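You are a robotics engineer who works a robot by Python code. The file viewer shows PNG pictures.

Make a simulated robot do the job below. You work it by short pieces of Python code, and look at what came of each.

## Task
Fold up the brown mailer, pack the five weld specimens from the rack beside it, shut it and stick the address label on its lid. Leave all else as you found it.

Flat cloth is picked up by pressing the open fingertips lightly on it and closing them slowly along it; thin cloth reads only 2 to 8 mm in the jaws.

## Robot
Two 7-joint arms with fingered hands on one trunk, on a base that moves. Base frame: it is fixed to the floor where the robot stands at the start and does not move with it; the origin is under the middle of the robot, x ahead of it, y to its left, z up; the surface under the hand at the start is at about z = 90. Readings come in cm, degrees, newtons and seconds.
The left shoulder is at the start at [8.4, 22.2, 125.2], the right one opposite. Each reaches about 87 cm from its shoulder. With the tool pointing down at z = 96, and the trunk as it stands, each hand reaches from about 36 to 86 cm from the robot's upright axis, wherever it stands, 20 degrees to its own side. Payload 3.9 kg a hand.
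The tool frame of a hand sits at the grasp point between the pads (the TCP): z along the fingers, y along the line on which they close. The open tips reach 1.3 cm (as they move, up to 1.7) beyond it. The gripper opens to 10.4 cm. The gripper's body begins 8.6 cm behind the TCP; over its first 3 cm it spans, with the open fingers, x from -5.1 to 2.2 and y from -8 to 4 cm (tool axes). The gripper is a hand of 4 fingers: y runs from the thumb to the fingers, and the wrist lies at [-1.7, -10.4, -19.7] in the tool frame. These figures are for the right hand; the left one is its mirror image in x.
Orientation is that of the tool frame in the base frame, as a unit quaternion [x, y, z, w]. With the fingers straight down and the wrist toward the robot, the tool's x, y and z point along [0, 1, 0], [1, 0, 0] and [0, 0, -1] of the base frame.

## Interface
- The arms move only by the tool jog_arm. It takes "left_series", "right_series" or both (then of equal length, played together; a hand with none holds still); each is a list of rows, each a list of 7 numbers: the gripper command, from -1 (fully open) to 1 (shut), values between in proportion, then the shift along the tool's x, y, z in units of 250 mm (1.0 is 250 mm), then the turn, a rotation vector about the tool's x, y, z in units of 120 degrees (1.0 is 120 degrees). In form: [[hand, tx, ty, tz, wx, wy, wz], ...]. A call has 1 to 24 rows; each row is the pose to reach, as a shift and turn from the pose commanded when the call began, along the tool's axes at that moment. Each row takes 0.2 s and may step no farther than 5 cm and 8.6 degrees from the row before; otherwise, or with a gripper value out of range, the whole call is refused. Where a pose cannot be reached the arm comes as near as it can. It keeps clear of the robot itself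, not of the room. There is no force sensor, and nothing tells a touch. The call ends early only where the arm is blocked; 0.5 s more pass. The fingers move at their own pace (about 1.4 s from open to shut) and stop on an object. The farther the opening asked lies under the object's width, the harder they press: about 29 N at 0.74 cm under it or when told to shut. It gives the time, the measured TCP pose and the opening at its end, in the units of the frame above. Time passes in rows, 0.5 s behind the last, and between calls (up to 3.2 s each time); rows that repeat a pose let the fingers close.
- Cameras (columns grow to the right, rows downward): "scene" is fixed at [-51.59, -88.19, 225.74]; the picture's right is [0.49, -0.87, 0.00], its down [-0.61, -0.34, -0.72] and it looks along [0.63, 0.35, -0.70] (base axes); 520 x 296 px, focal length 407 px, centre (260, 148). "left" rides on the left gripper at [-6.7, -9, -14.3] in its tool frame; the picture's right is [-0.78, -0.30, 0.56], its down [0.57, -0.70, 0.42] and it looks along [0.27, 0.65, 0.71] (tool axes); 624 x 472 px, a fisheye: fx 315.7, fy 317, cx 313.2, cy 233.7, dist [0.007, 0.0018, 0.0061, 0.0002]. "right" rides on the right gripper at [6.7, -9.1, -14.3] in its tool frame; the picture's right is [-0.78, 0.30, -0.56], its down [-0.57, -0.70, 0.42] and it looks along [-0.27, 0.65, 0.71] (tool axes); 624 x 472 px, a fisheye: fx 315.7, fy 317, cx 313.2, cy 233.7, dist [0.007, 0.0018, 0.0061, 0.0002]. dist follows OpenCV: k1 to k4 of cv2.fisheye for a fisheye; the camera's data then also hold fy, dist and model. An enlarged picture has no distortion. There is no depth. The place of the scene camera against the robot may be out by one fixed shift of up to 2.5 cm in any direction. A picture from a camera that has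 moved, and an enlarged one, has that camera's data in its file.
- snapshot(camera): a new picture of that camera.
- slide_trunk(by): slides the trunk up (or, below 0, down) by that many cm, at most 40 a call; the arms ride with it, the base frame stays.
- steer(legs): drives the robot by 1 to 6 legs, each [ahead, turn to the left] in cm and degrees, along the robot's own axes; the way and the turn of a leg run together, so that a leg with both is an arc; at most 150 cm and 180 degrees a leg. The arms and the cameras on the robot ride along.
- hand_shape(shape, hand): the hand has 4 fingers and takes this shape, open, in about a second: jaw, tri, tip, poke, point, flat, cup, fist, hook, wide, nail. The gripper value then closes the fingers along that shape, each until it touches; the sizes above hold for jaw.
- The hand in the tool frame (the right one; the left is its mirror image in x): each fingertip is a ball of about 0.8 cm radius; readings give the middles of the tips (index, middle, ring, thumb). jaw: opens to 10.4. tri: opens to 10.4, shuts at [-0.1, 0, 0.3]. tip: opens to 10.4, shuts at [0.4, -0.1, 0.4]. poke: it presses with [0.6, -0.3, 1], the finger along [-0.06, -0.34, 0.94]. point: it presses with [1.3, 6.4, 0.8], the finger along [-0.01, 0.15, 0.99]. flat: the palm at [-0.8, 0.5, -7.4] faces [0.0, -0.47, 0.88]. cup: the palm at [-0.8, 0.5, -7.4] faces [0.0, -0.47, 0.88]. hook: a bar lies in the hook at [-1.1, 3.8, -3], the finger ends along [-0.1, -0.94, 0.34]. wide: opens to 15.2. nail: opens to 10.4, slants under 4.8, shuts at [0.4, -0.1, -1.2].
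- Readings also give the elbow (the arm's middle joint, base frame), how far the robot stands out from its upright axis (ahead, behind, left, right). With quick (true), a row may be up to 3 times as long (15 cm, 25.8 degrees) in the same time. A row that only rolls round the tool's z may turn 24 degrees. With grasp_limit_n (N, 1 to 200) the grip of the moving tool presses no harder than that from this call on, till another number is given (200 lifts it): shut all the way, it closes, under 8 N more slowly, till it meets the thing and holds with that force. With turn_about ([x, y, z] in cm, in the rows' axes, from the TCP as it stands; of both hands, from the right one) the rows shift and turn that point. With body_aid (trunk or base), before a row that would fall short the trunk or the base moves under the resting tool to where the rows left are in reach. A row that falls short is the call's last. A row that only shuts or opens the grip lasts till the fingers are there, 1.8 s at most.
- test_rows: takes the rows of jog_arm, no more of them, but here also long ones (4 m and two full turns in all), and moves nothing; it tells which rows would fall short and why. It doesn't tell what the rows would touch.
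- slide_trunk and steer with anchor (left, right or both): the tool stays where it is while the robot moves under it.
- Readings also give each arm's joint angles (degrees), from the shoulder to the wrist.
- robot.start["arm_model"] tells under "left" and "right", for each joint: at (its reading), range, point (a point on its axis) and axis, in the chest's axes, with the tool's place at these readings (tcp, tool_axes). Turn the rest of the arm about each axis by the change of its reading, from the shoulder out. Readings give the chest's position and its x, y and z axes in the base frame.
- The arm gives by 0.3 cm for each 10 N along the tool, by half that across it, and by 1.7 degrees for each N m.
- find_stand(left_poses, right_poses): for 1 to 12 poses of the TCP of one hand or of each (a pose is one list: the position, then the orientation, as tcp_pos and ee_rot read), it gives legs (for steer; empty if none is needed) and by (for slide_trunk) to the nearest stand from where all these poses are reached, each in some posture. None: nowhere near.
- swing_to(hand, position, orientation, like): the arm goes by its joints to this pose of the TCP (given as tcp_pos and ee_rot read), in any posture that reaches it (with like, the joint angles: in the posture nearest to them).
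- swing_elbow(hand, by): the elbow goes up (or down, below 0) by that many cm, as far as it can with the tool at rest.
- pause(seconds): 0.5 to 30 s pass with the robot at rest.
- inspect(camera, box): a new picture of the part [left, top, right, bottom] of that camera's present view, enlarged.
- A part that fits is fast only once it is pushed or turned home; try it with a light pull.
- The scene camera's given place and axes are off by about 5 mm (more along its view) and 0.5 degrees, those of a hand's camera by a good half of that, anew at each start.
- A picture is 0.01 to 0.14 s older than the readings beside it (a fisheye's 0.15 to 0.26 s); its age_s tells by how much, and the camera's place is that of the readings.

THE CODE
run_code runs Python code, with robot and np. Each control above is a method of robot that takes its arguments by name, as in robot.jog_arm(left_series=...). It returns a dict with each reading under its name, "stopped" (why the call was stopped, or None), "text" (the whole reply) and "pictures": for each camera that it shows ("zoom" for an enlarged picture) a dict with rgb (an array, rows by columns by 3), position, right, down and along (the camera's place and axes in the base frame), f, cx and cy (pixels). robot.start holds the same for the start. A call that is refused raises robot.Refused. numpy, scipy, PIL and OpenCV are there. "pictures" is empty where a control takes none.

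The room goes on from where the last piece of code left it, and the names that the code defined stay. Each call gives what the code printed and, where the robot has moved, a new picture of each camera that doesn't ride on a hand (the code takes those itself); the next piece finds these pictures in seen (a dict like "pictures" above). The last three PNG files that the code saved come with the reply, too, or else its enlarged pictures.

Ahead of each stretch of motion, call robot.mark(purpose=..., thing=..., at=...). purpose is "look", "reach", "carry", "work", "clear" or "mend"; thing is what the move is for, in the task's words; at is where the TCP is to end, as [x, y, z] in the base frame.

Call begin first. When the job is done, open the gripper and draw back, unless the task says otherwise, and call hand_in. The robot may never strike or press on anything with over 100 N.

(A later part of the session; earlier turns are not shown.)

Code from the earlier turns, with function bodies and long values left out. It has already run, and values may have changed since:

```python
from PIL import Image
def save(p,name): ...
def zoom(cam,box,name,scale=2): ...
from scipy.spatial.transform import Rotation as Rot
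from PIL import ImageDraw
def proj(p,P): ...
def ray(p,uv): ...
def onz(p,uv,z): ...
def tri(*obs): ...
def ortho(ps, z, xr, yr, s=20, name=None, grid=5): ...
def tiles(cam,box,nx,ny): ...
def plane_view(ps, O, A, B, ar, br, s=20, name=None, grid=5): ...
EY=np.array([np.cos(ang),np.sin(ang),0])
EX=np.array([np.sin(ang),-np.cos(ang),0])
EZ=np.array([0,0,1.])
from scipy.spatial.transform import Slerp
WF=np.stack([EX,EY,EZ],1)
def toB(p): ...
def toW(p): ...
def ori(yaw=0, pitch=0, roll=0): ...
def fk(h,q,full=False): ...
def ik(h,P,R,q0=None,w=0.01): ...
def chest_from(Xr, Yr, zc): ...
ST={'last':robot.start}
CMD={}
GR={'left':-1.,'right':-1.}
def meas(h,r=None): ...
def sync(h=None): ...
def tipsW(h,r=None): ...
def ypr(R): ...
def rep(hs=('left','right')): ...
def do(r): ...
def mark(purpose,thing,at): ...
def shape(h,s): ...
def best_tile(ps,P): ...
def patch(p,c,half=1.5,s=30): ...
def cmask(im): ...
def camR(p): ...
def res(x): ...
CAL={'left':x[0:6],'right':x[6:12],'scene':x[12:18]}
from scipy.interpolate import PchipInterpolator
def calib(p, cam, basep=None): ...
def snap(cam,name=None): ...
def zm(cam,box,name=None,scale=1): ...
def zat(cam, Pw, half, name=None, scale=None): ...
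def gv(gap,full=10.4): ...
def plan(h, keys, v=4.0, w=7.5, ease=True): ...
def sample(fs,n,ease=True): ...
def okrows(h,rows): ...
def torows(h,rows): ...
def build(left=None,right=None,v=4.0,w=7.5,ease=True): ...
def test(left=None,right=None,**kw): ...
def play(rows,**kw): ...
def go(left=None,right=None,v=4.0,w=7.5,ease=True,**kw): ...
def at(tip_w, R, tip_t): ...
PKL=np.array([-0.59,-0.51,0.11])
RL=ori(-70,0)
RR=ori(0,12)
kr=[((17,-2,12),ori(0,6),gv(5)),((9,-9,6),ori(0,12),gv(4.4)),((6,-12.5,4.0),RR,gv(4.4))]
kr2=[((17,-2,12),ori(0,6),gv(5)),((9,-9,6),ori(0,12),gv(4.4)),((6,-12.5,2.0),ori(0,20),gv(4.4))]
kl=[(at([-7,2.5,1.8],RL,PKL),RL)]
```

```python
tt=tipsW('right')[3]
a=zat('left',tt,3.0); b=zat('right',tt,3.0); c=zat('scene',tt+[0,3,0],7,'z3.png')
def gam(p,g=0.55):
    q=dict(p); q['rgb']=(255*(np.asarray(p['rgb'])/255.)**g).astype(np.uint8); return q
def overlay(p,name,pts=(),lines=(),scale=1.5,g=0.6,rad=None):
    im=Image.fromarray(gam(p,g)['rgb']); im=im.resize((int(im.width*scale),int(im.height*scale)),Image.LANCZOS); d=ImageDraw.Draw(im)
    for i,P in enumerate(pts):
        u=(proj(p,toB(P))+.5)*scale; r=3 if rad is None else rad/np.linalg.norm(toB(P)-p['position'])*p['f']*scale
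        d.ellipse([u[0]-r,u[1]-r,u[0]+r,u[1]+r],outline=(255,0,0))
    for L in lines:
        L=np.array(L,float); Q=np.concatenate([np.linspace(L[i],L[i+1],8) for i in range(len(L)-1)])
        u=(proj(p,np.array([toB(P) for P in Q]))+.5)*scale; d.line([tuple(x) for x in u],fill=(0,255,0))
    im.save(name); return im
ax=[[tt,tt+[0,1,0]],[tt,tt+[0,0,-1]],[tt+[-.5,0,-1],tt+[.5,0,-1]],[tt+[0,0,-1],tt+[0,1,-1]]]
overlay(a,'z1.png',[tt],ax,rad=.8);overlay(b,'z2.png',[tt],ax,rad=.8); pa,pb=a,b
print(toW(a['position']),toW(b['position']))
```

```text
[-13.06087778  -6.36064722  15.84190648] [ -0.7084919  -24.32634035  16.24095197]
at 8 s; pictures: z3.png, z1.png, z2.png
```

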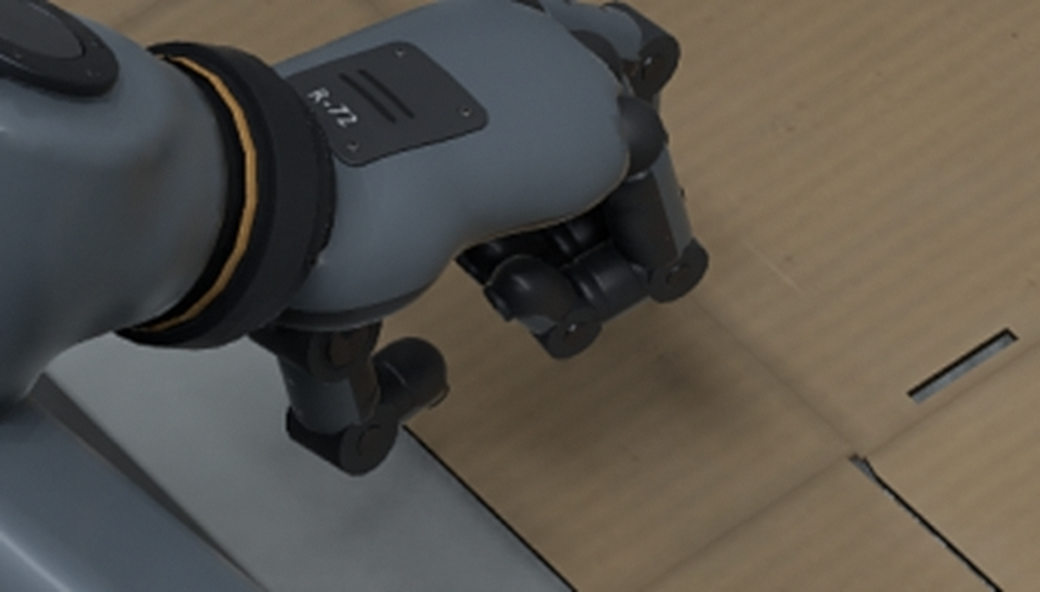

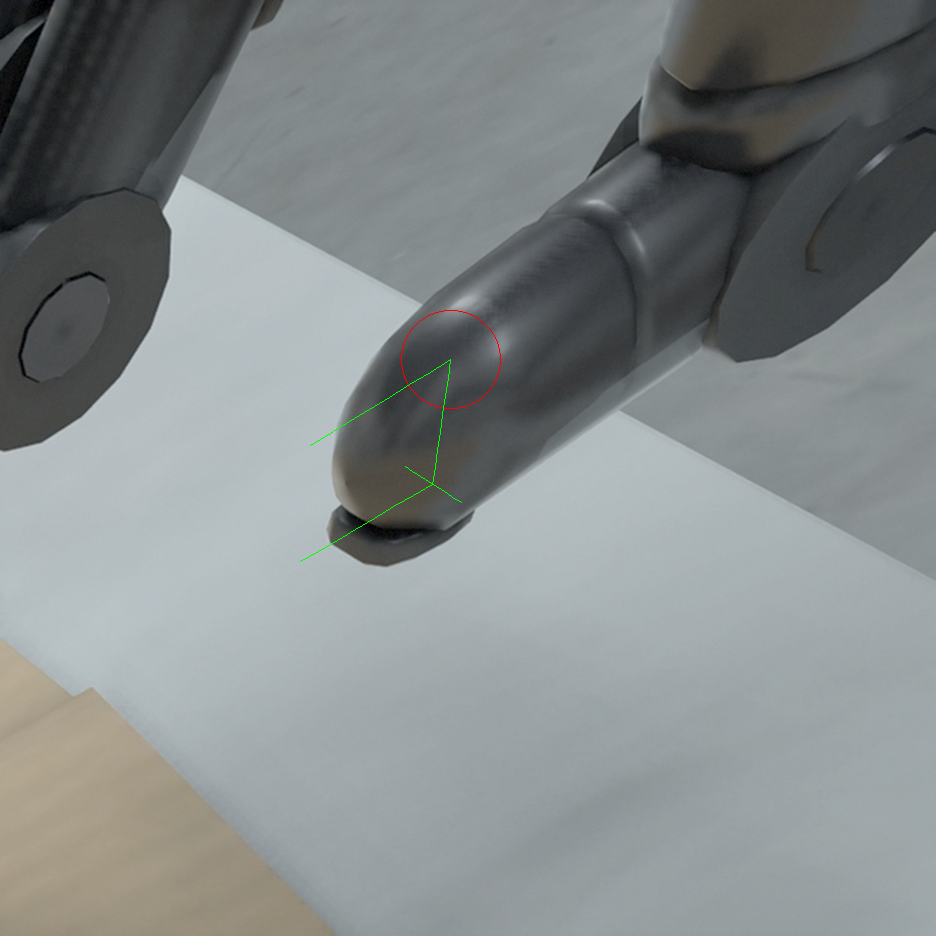

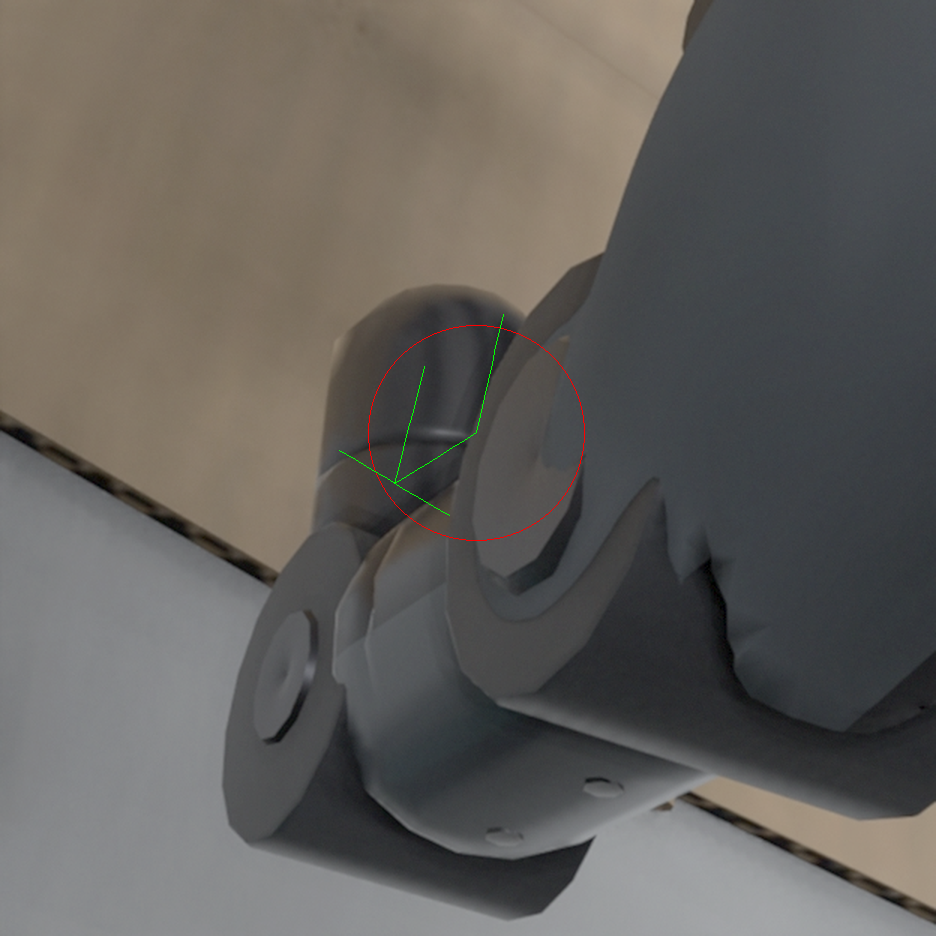

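```python
def triW(*obs):
    X,e=tri(*obs); return np.round(toW(X),2),e
def onplane(p,uv,Pw,nw):
    o,d=ray(p,uv); o=toW(o); d=WF.T@d; nw=np.array(nw,float); return o+d*((np.array(Pw,float)-o)@nw)/(d@nw)
print('tip',tt)
print('IP disc',triW((pa,(880/1.5,205/1.5)),(pb,(287/1.5,677/1.5))))
for uv in [(330,527),(385,565),(472,518),(345,510),(420,530)]:
    print(uv,[np.round(onplane(pa,np.array(uv)/1.5,tt+[dx,0,0],[1,0,0])-tt,2).tolist() for dx in (-.5,0,.5)])
print('scene nail',[np.round(onplane(c,np.array((448,392))/2,tt+[dx,0,0],[1,0,0])-tt,2).tolist() for dx in (0,.5)])
print('scene disc',np.round(onplane(c,np.array((372,440))/2,tt+[1.0,0,0],[1,0,0])-tt,2))
plane_view([gam(pa)],toB(tt),EY,EZ,[-5,3],[-3,3],100,'z1.png',grid=1)
plane_view([gam(c)],toB(tt),EY,EZ,[-5,3],[-3,3],100,'z2.png',grid=1)
ti=tipsW('right')[0]
zat('right',ti+[0,1,1],3.5,'z3.png');
```

```text
tip [  6.02969321 -15.73646285   4.5679395 ]
IP disc (array([  5.08, -17.94,   4.41]), [0.11, 0.11])
(330, 527) [[-0.5, 1.0, -0.53], [0.0, 0.78, -0.85], [0.5, 0.55, -1.16]]
(385, 565) [[-0.5, 0.53, -1.18], [0.0, 0.29, -1.52], [0.5, 0.05, -1.85]]
(472, 518) [[-0.5, -0.11, -1.21], [0.0, -0.37, -1.55], [0.5, -0.62, -1.88]]
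(345, 510) [[-0.5, 0.9, -0.46], [0.0, 0.67, -0.77], [0.5, 0.44, -1.09]]
(420, 530) [[-0.5, 0.29, -1.04], [0.0, 0.04, -1.37], [0.5, -0.2, -1.71]]
scene nail [[0.0, 0.68, -1.35], [0.5, 0.39, -0.68]]
scene disc [ 1.   -2.06 -0.01]
at 8 s; pictures: z1.png, z2.png, z3.png
```

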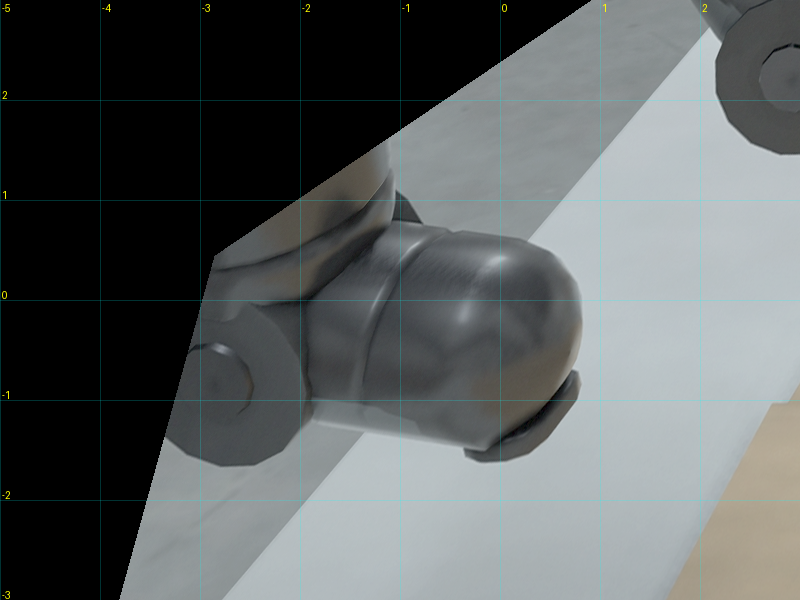

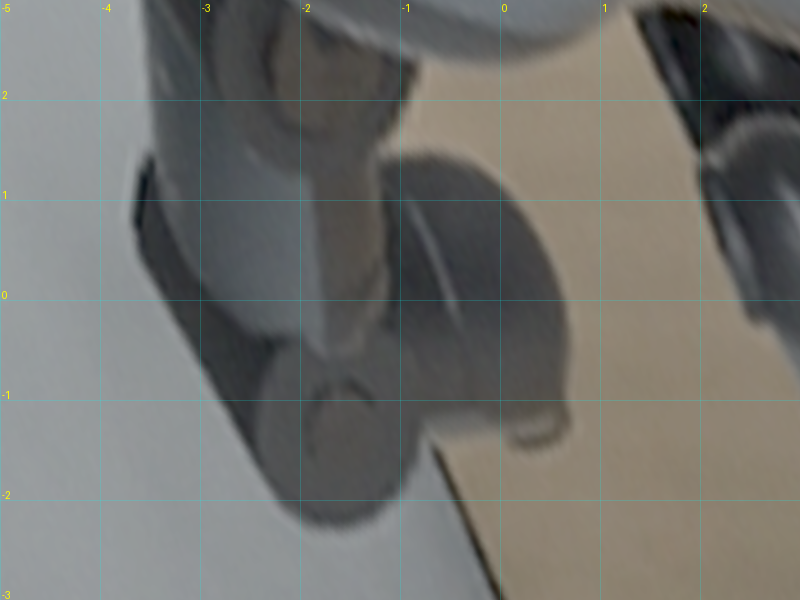

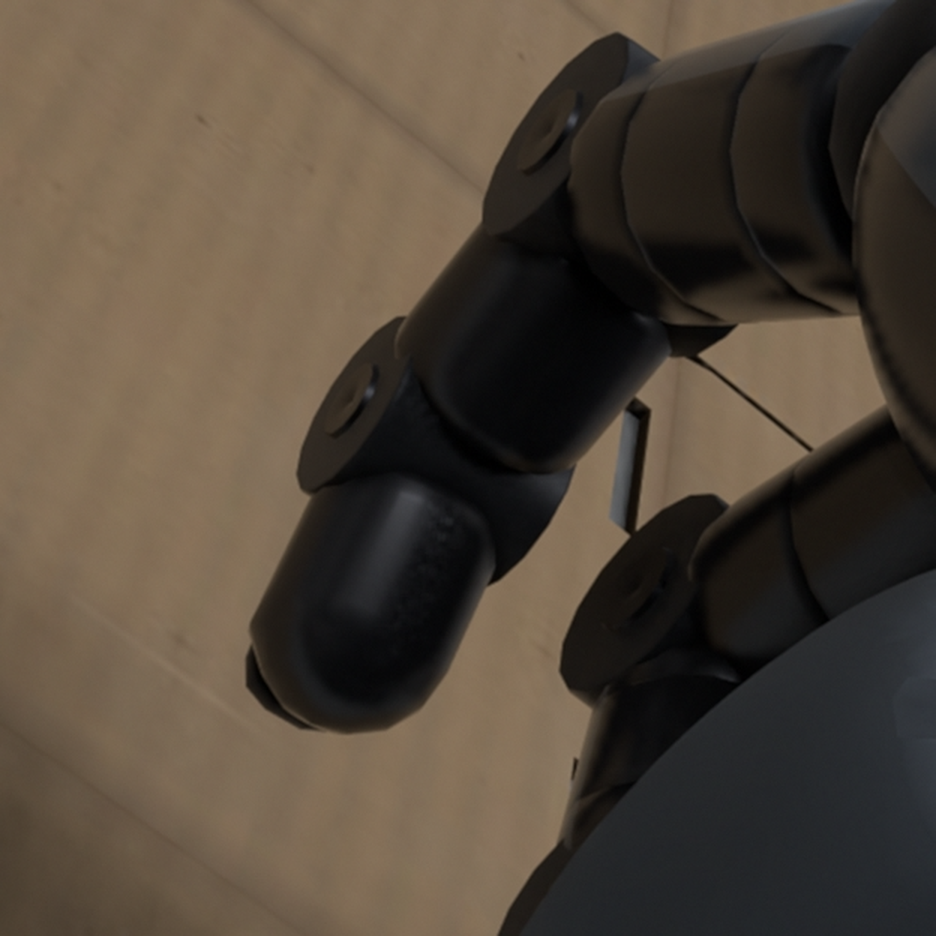

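```python
PKL=np.array([-0.57,-1.23,-0.24]); THN=np.array([-0.03,-3.04,-1.31])
RR=ori(0,7)
mark('work','brown mailer: hold the floor down',at([-7.7,2.4,0.7],RL,PKL))
go([(at([-7.7,2.4,0.7],RL,PKL),RL)],[(at([5,-16.3,1.3],RR,THN),RR)],v=1.2); rep()
a=zat('right',tipsW('left')[0],4,'z1.png'); b=zat('left',tipsW('right')[3],3,'z2.png')
TLn=[zm('left',[400,0,624,200]),zm('left',[400,180,624,470]),zm('left',[250,20,450,200])]
plane_view(TLn,toB([0,0,.1]),EX,EY,[-15,20],[-20,5],35,'z3.png',grid=1);
```

```text
left tcp [-6.99  3.27  1.02] ypr [-69.8  -0.3   0. ] dev [-0.25 -0.09  0.56] 0.4 gap 0.01 poke
   tips(tool) [[-0.52, -1.16, -0.19], [1.17, -0.34, -4.61], [3.04, -0.77, -5.36], [-1.67, 0.0, -3.47]] 
   tips(W) [[-7.9, 2.38, 1.22], [-7.69, 4.26, 5.63], [-8.73, 5.86, 6.38], [-6.4, 1.71, 4.49]] 
   q [26.2, 41.6, -28.8, 105.3, 68.4, -71.8, -29.8] elbow [-33. -30.  16.]
right tcp [  5.06 -13.2    0.34] ypr [-0.   7.3 -0.3] dev [ 0.09 -0.07 -0.03] 0.4 gap 4.38 nail
   tips(tool) [[1.06, 2.95, -1.03], [-1.0, -0.29, -4.57], [-2.93, -0.75, -5.47], [-0.03, -3.04, -1.31]] 
   tips(W) [[4.0, -10.4, 1.73], [6.04, -14.07, 4.84], [7.96, -14.64, 5.68], [5.08, -16.38, 1.25]] 
   q [32.8, 34.8, -82.6, 129.0, -8.6, -97.8, 91.6] elbow [ 41. -28.  14.]
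at 10 s; pictures: scene, z1.png, z2.png, z3.png
```

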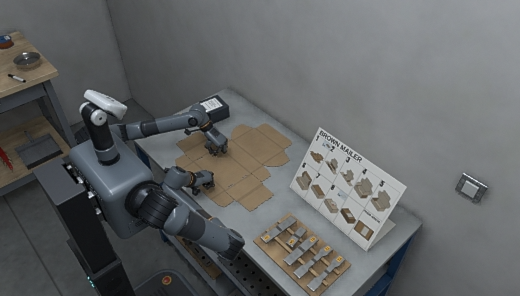

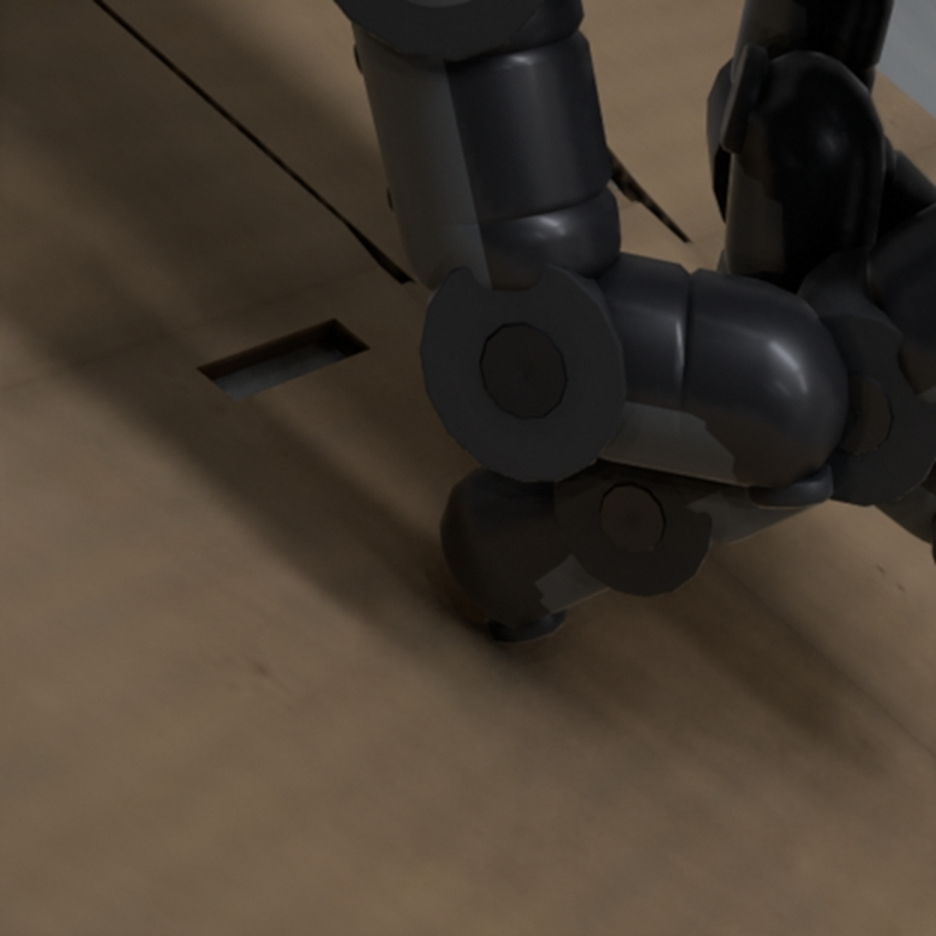

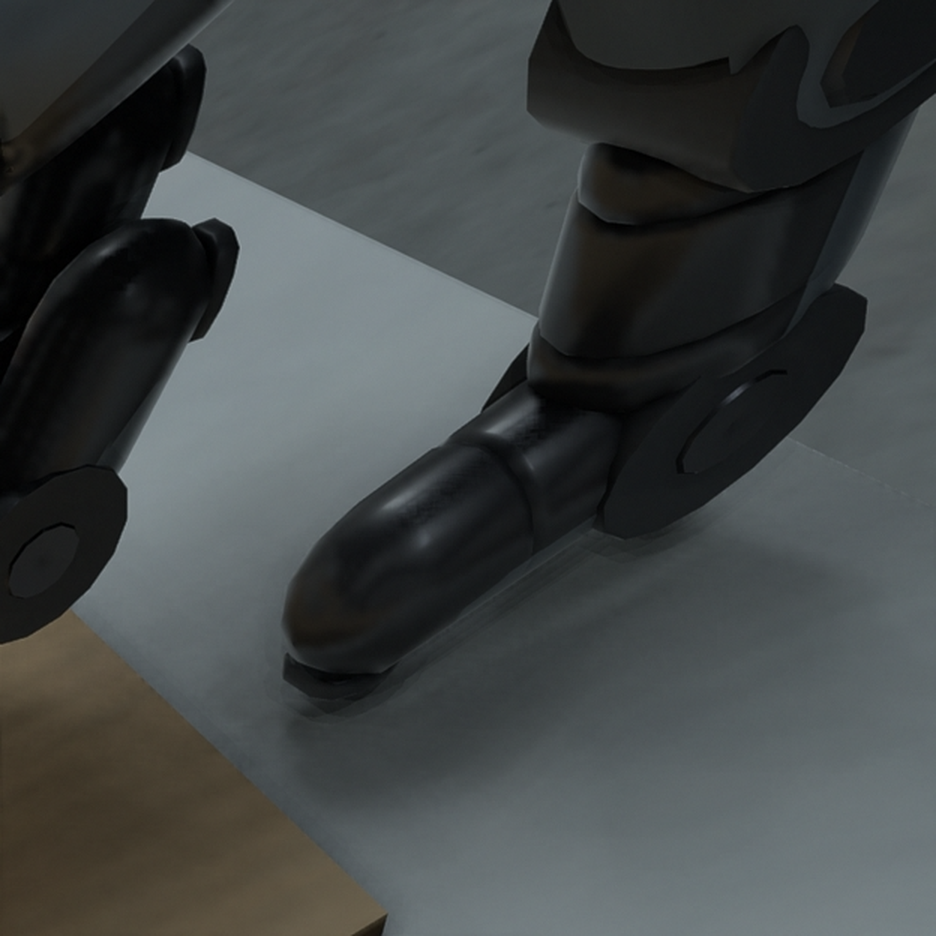

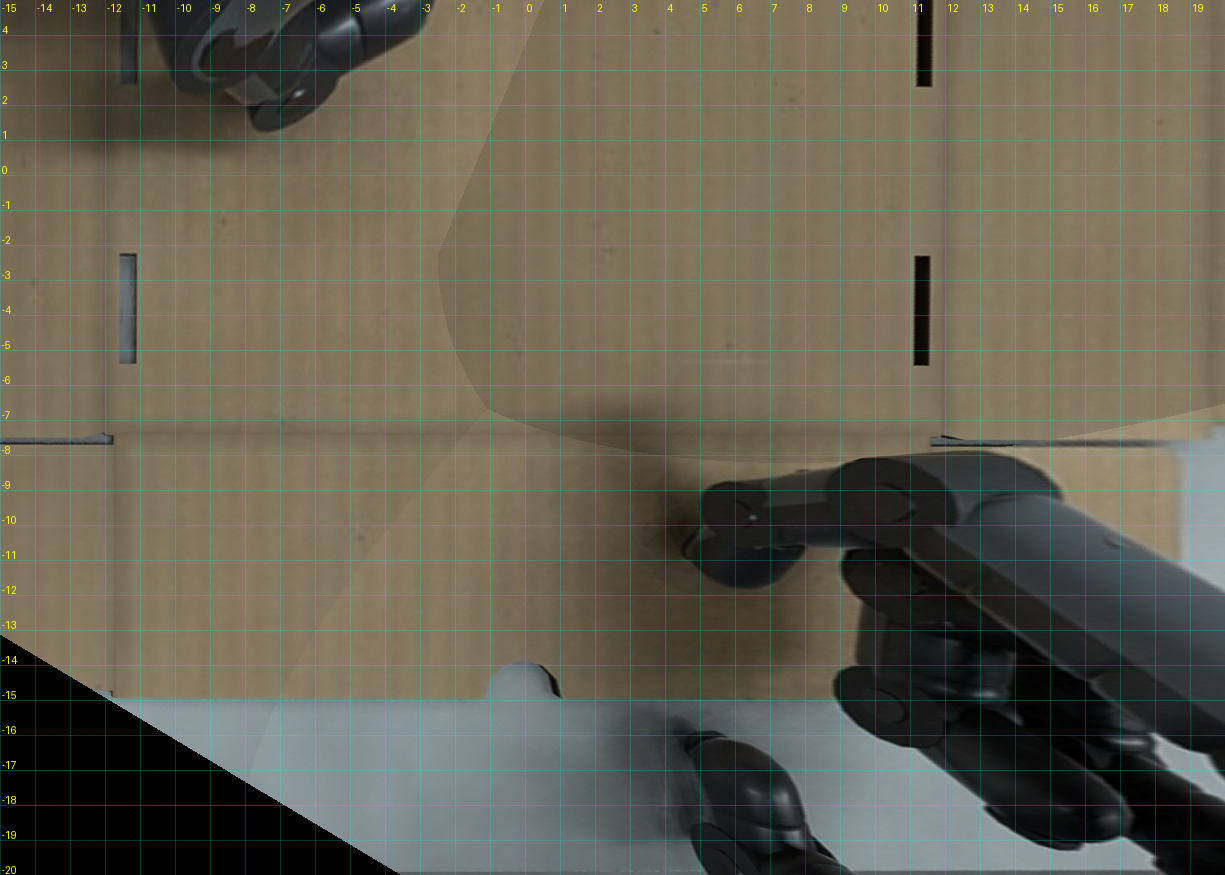

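```python
mark('work','brown mailer: front wall',at([5,-15.2,0.85],RR,THN))
go([(at([-7.7,2.4,0.95],RL,PKL),RL)],[(at([5,-15.9,0.85],RR,THN),RR),(at([5,-15.2,0.85],RR,THN),RR)],v=0.3,ease=False); rep()
b=zat('left',tipsW('right')[3]+[0,.5,-.7],2,'z2.png'); b=zat('right',tipsW('right')[3]+[0,.5,-.7],3,'z1.png')
```

```text
left tcp [-6.85  3.32  1.22] ypr [-69.9  -0.2   0.1] dev [-0.11 -0.03  0.51] 0.3 gap 0.01 poke
   tips(tool) [[-0.62, -0.41, 0.19], [1.17, -0.34, -4.61], [3.04, -0.77, -5.36], [-1.76, 0.12, -3.41]] 
   tips(W) [[-7.03, 2.6, 1.03], [-7.55, 4.3, 5.83], [-8.6, 5.91, 6.59], [-6.12, 1.71, 4.63]] 
   q [26.2, 41.7, -28.6, 105.5, 68.6, -71.9, -29.7] elbow [-33. -29.  16.]
right tcp [  4.97 -12.09  -0.09] ypr [-0.1  7.  -0.3] dev [ 0.   -0.07 -0.01] 0.4 gap 4.47 nail
   tips(tool) [[1.06, 2.95, -1.03], [-1.0, -0.29, -4.57], [-2.93, -0.75, -5.47], [-0.03, -3.21, -1.28]] 
   tips(W) [[3.91, -9.28, 1.28], [5.94, -12.93, 4.42], [7.87, -13.5, 5.27], [4.99, -15.43, 0.79]] 
   q [33.1, 34.7, -81.5, 127.3, -7.6, -96.2, 91.1] elbow [ 41. -28.  14.]
at 11 s; pictures: scene, z2.png, z1.png
```

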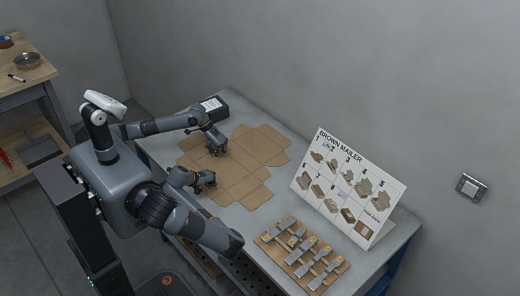

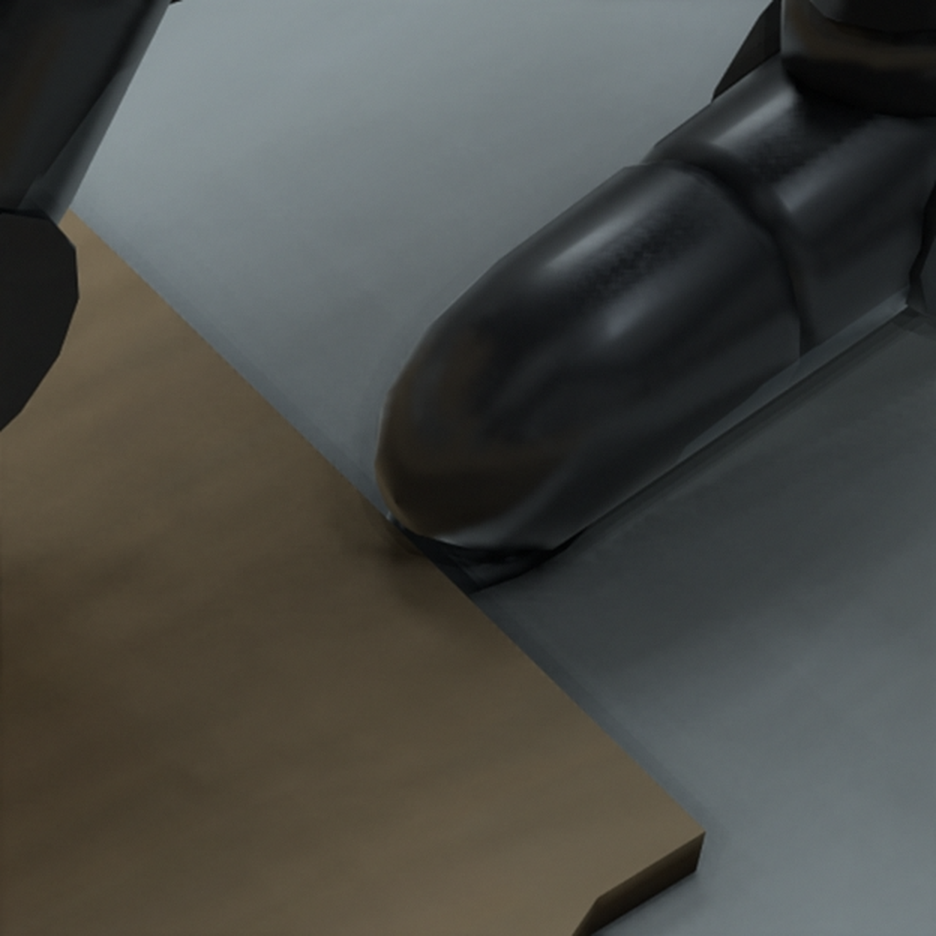

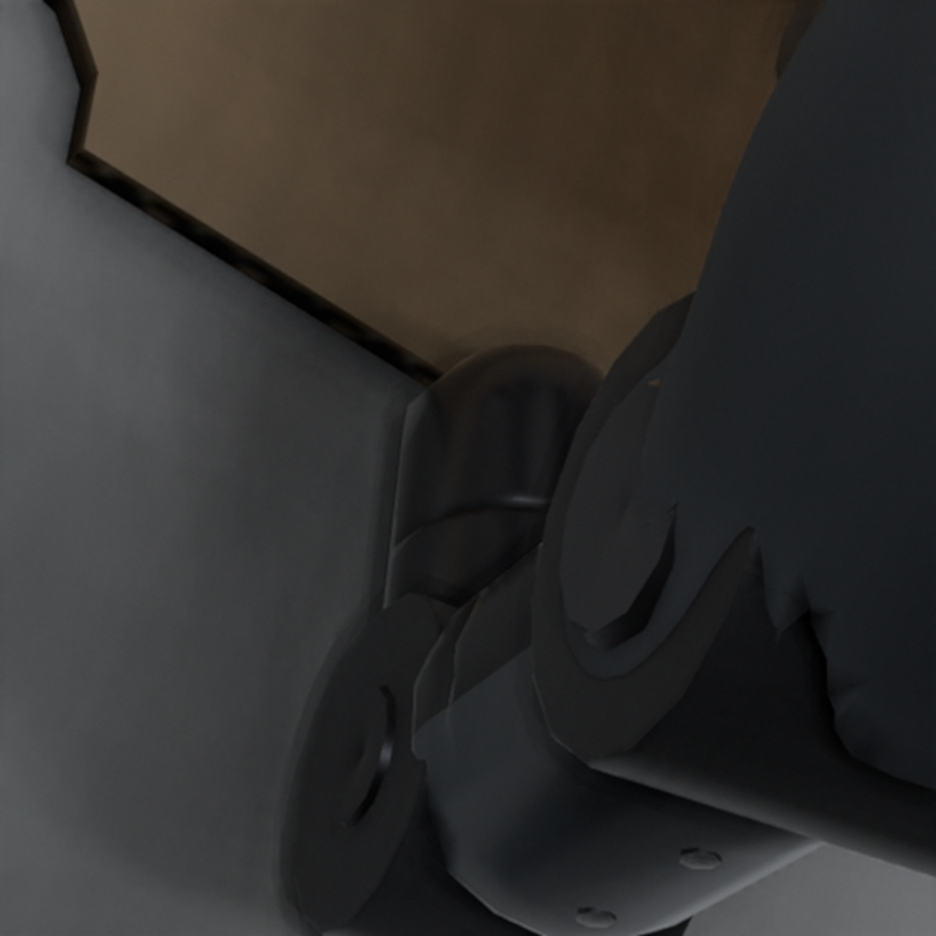

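```python
mark('work','brown mailer: front wall',at([5,-14.95,2.3],RR,THN))
go(None,[(at([5,-15.13,1.3],RR,THN),RR),(at([5,-14.95,2.3],RR,THN),RR)],v=0.3,ease=False); rep()
b=zat('left',tipsW('right')[3]+[0,.5,-.7],3,'z2.png'); b=snap('right','r.png')
```

```text
left tcp [-6.89  3.27  1.23] ypr [-69.9  -0.1   0. ] dev [-0.15 -0.09  0.52] 0.1 gap 0.01 poke
   tips(tool) [[-0.62, -0.41, 0.19], [1.17, -0.34, -4.61], [3.04, -0.77, -5.36], [-1.76, 0.12, -3.41]] 
   tips(W) [[-7.06, 2.55, 1.04], [-7.6, 4.26, 5.84], [-8.64, 5.86, 6.59], [-6.16, 1.66, 4.64]] 
   q [26.2, 41.7, -28.5, 105.6, 68.6, -71.9, -29.7] elbow [-33. -29.  16.]
right tcp [  4.93 -11.78   1.29] ypr [-0.2  7.2 -0.4] dev [-0.04 -0.   -0.08] 0.5 gap 4.38 nail
   tips(tool) [[1.06, 2.95, -1.03], [-1.0, -0.29, -4.57], [-2.93, -0.75, -5.47], [0.21, -3.09, -1.24]] 
   tips(W) [[3.87, -8.97, 2.68], [5.9, -12.64, 5.79], [7.82, -13.22, 6.64], [4.7, -15.0, 2.13]] 
   q [33.7, 34.5, -80.0, 128.7, -6.4, -97.7, 89.9] elbow [ 41. -28.  14.]
at 13 s; pictures: scene, z2.png, r.png
```

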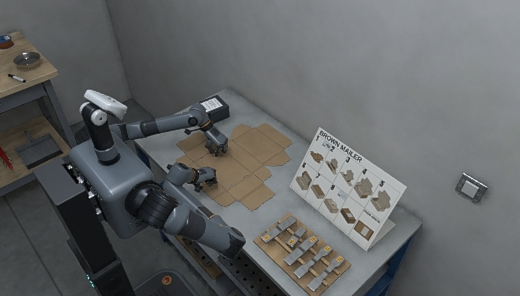

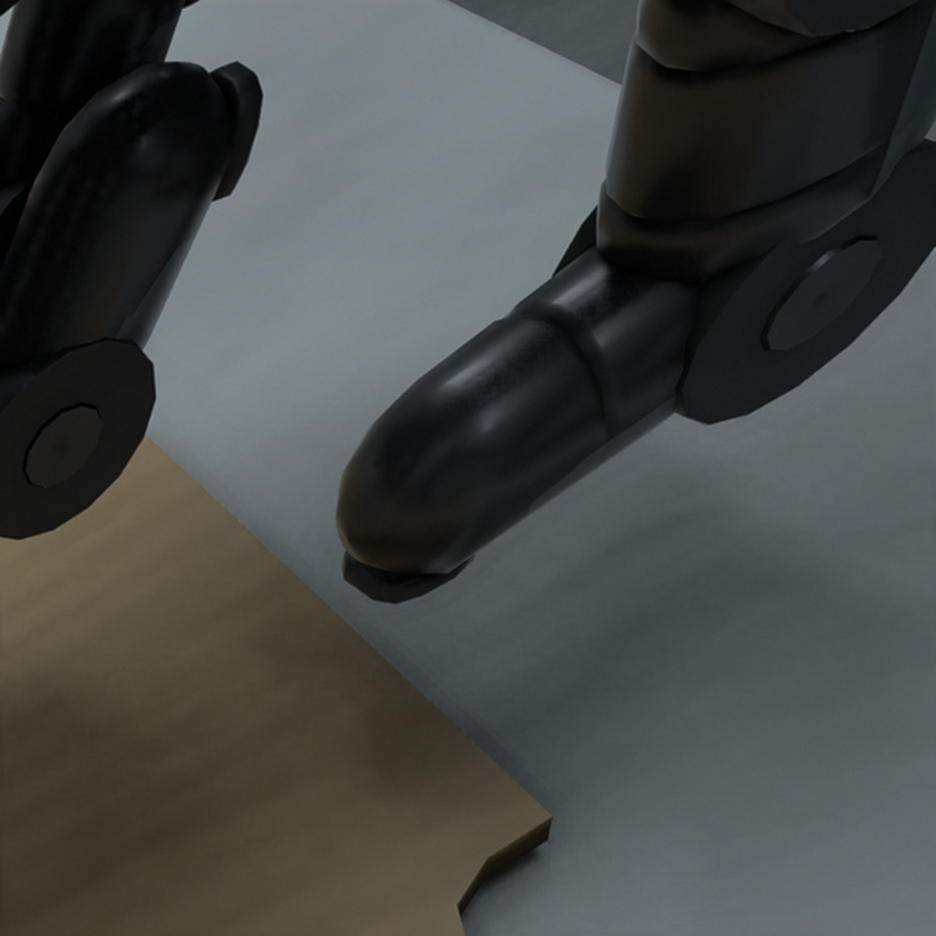

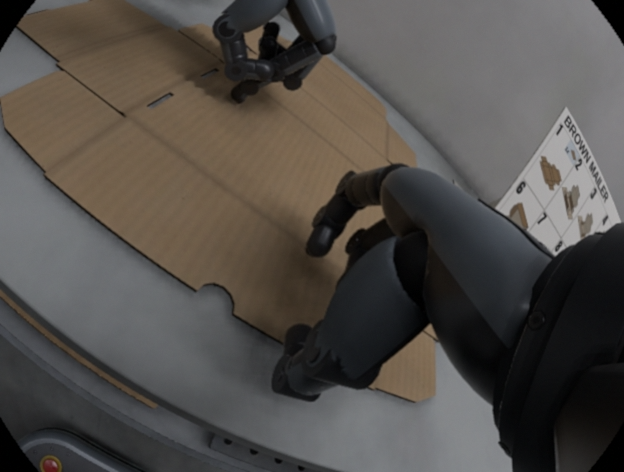

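```python
a=zat('left',[2,-14.8,.3],4,'z1.png'); b=zat('right',[2,-14.8,.3],4,'z2.png')
i1=plane_view([zat('left',[2,-14.8,.3],6)],toB([0,0,.17]),EX,EY,[-3,8],[-18,-12],60,None,grid=1)
i2=plane_view([zat('right',[2,-14.8,.3],6)],toB([0,0,.17]),EX,EY,[-3,8],[-18,-12],60,None,grid=1)
Image.fromarray(np.concatenate([np.asarray(i1),np.asarray(i2)],0)).save('z3.png')
```

```text
at 13 s; pictures: z1.png, z2.png, z3.png
```

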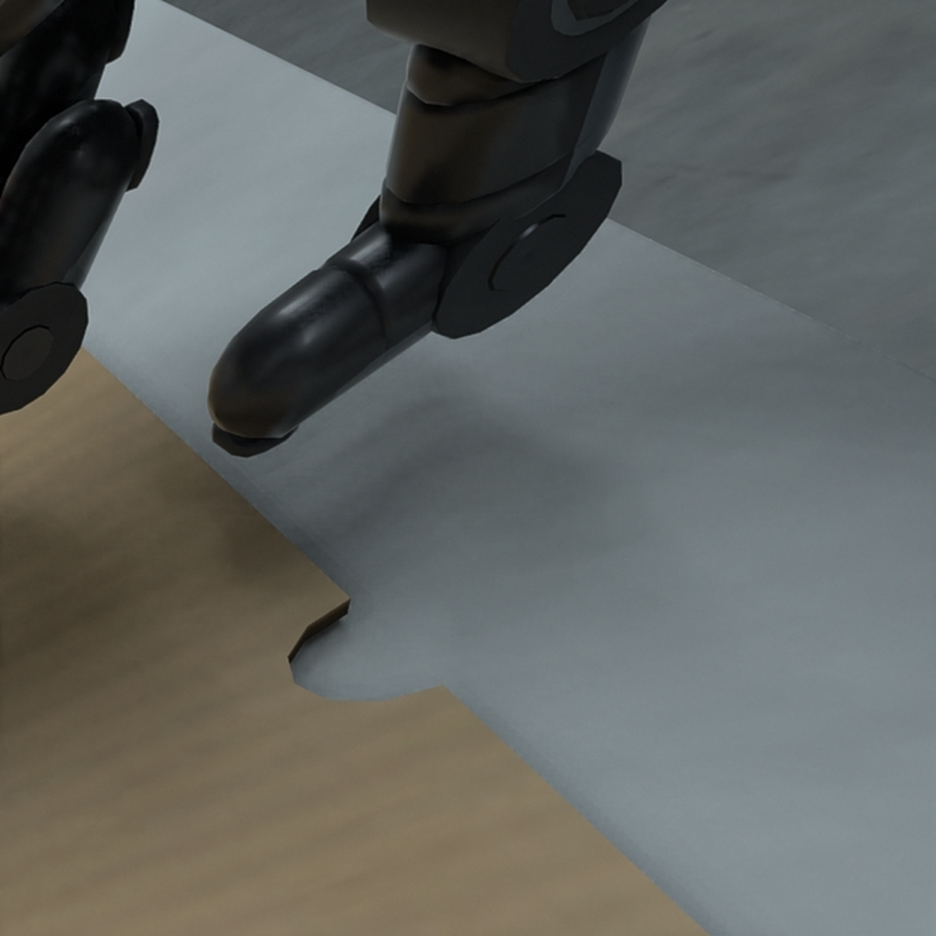

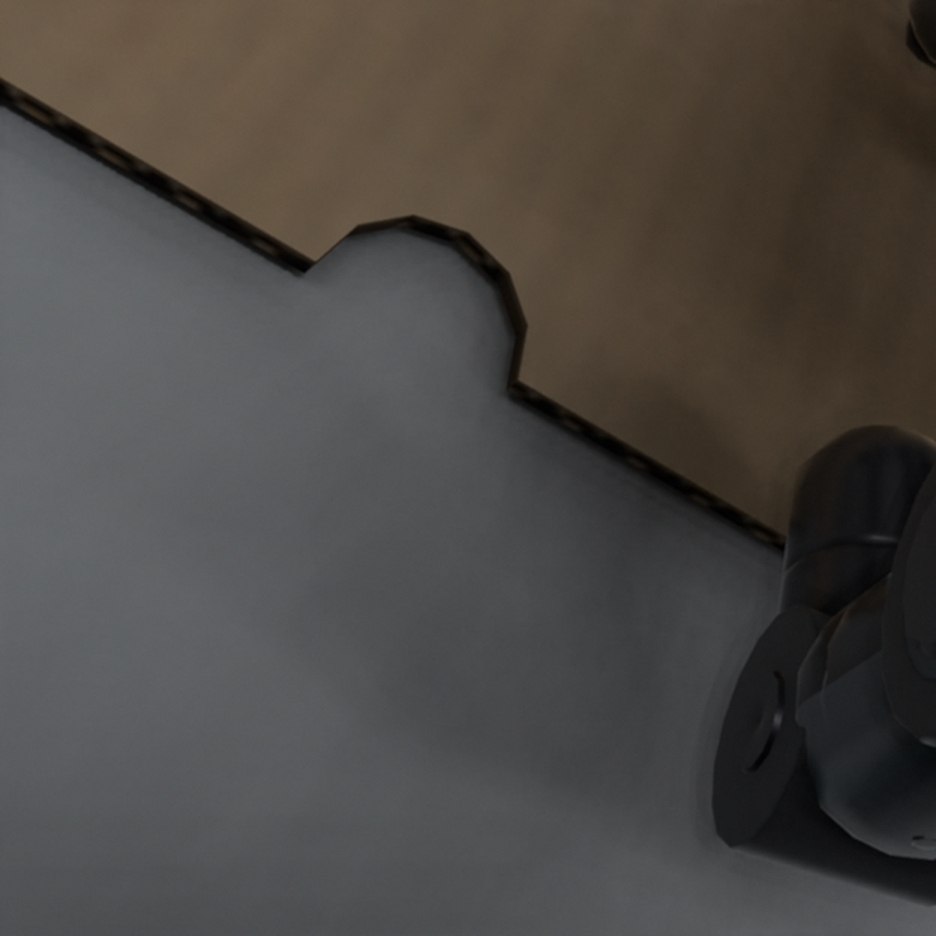

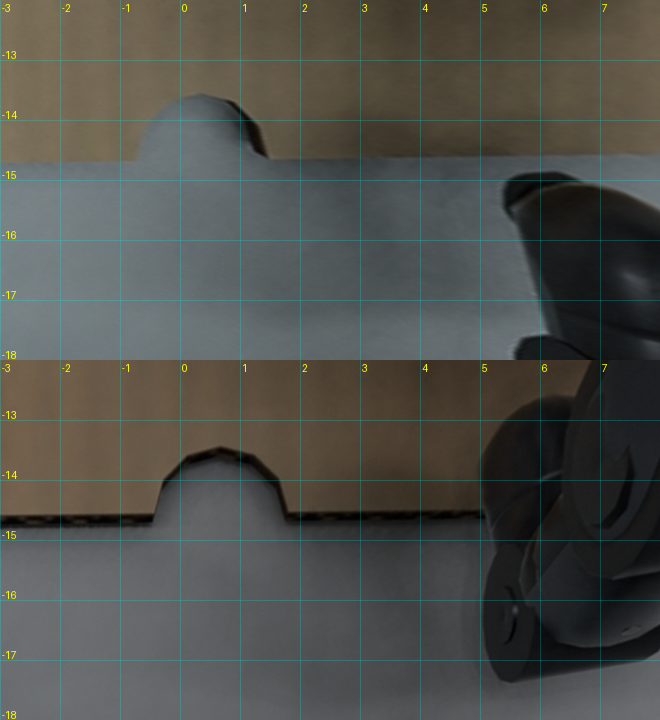

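```python
tl=tipsW('left')[0]
a=zat('right',tl,3.5)
circ=[[tl+.8*np.array([np.cos(t)*.94,np.cos(t)*.34,np.sin(t)]) for t in np.linspace(0,2*np.pi,17)],[tl,[tl[0],tl[1],.17]],[[tl[0]-1,tl[1],.17],[tl[0]+1,tl[1],.17]],[[tl[0],tl[1]-1,.17],[tl[0],tl[1]+1,.17]]]
overlay(a,'z1.png',[tl],circ)
a=zat('left',tl,3.5); overlay(a,'z2.png',[tl],circ)
print(ST['last']['text'])
```

```text
clock: 12.8
left_tcp_pos: [56.34, -5.52, 91.23]
left_ee_rot: [1.0, 0.012, 0.0, -0.001]
left_finger_gap: 0.01
left_shape: poke
left_fingertips: [[-0.62, -0.41, 0.19], [1.17, -0.34, -4.61], [3.04, -0.77, -5.36], [-1.76, 0.12, -3.41]]
left_joint angles: [26.2, 41.7, -28.5, 105.6, 68.6, -71.9, -29.7]
left_elbow: [33.97, 29.74, 106.3]
right_tcp_pos: [38.3, -11.89, 91.29]
right_ee_rot: [0.812, 0.58, 0.034, 0.053]
right_finger_gap: 4.38
right_shape: nail
right_fingertips: [[1.06, 2.95, -1.03], [-1.0, -0.29, -4.57], [-2.93, -0.75, -5.47], [0.21, -3.09, -1.24]]
right_joint angles: [33.7, 34.5, -80.0, 128.7, -6.4, -97.7, 89.9]
right_elbow: [11.82, -40.73, 104.41]
right joints allow a turn about the tool's z of: [50.0, -290.0]
trunk travel left (down, up): [-70.0, 24.0]
robot x, y, heading: [-0.02, -0.06, -19.1]
stands out: [60.8, 23.8, 47.3, 40.6]
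chest position: [-0.12, 0.08, 124.62]
chest axes: [[0.9461, -0.324, 0.0012], [0.324, 0.9461, -0.0001], [-0.0011, 0.0005, 1.0]]
at 13 s; pictures: z1.png, z2.png
```

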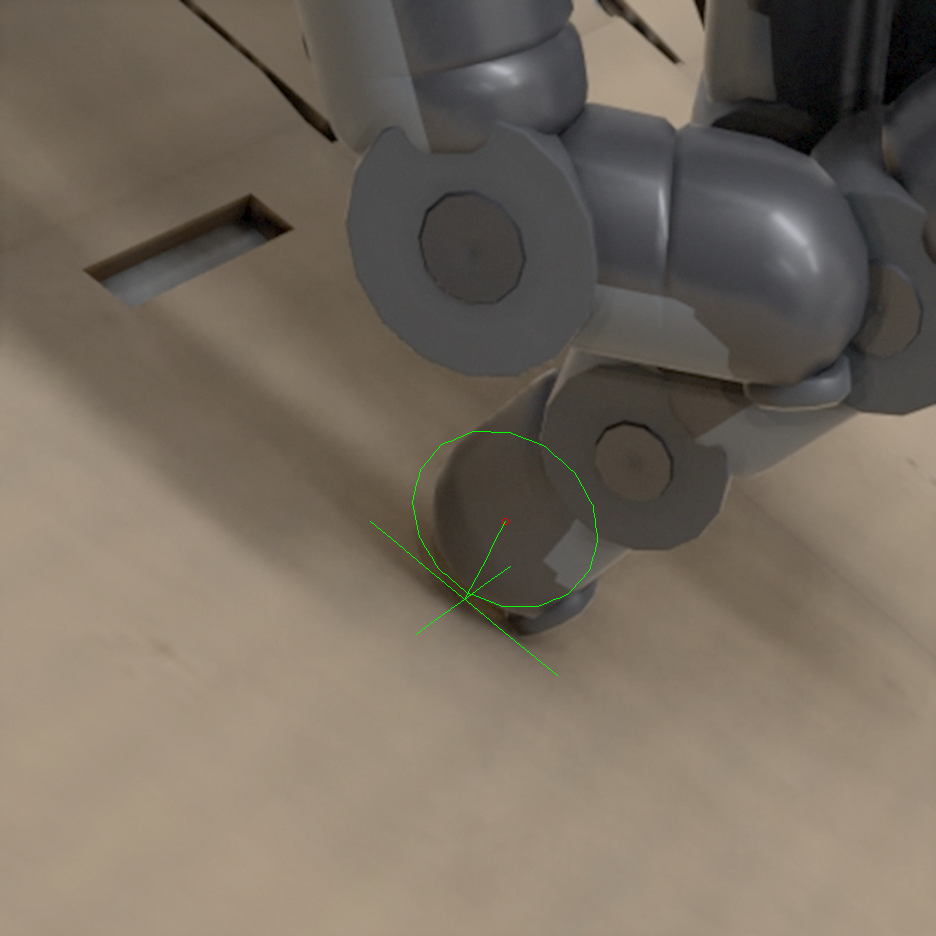

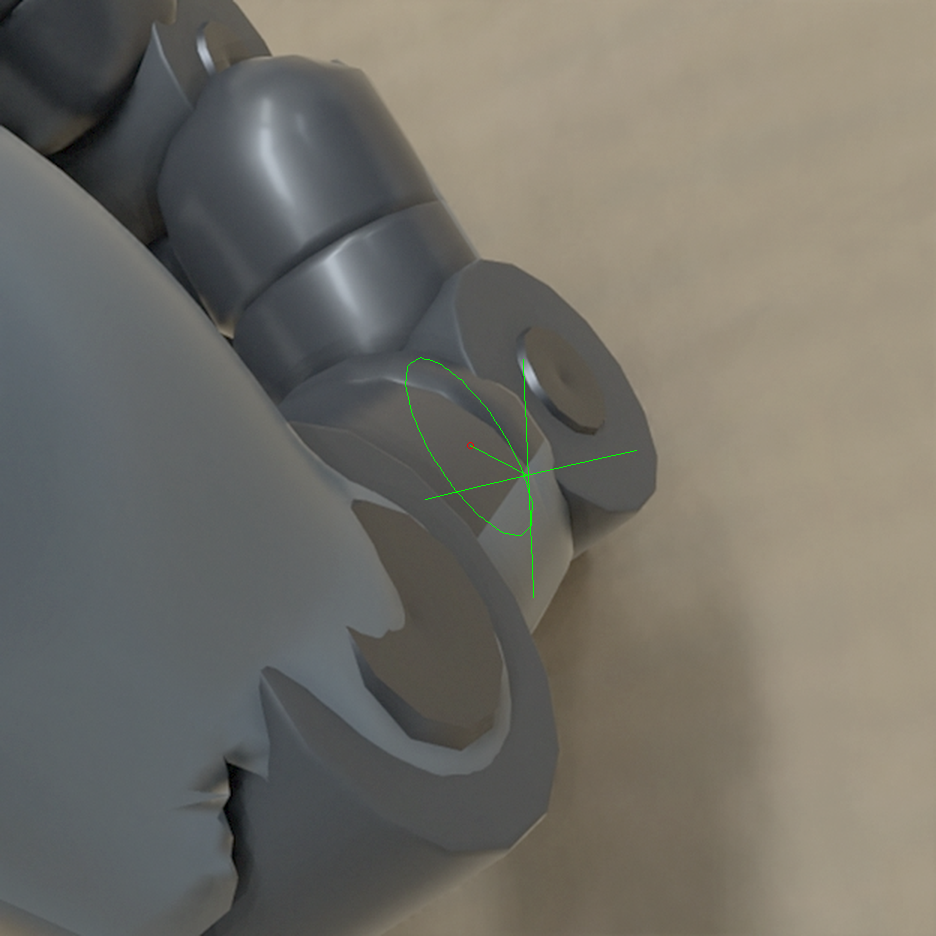

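```python
mark('mend','brown mailer: front wall',at([5,-14.85,0.75],RR,THN))
go(None,[(at([5,-15.7,1.4],RR,THN),RR,None,0.8),(at([5,-15.7,0.75],RR,THN),RR,None,0.4),(at([5,-14.85,0.75],RR,THN),RR)],v=0.25,ease=False); rep()
def edgeviews():
    i1=plane_view([gam(zat('left',[3,-14.8,.3],5))],toB([0,0,.17]),EX,EY,[-2,8],[-17,-12],90,None,grid=1)
    i2=plane_view([gam(zat('right',[3,-14.8,.3],5))],toB([0,0,.17]),EX,EY,[-2,8],[-17,-12],90,None,grid=1)
    Image.fromarray(np.concatenate([np.asarray(i1),np.asarray(i2)],0)).save('z3.png')
b=zat('left',tipsW('right')[3]+[0,.5,-.7],2); overlay(b,'z2.png'); edgeviews()
```

```text
left tcp [-6.87  3.28  1.22] ypr [-69.9   0.    0.1] dev [-0.13 -0.08  0.51] 0.1 gap 0.01 poke
   tips(tool) [[-0.62, -0.41, 0.19], [1.17, -0.34, -4.61], [3.04, -0.77, -5.36], [-1.76, 0.12, -3.41]] 
   tips(W) [[-7.04, 2.55, 1.03], [-7.59, 4.25, 5.83], [-8.63, 5.86, 6.59], [-6.15, 1.66, 4.63]] 
   q [26.3, 41.7, -28.6, 105.5, 68.5, -71.8, -29.7] elbow [-33. -30.  16.]
right tcp [ 4.970e+00 -1.188e+01 -1.000e-02] ypr [-0.1  6.8 -0.1] dev [ 0.   -0.2   0.17] 0.2 gap 4.46 nail
   tips(tool) [[1.06, 2.95, -1.03], [-1.0, -0.29, -4.57], [-2.93, -0.75, -5.47], [-0.01, -3.2, -1.33]] 
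   tips(W) [[3.92, -9.07, 1.36], [5.96, -12.71, 4.49], [7.89, -13.28, 5.34], [4.97, -15.21, 0.93]] 
   q [33.4, 34.9, -81.3, 127.3, -7.0, -95.7, 91.1] elbow [ 41. -28.  14.]
at 15 s; pictures: scene, z2.png, z3.png
```

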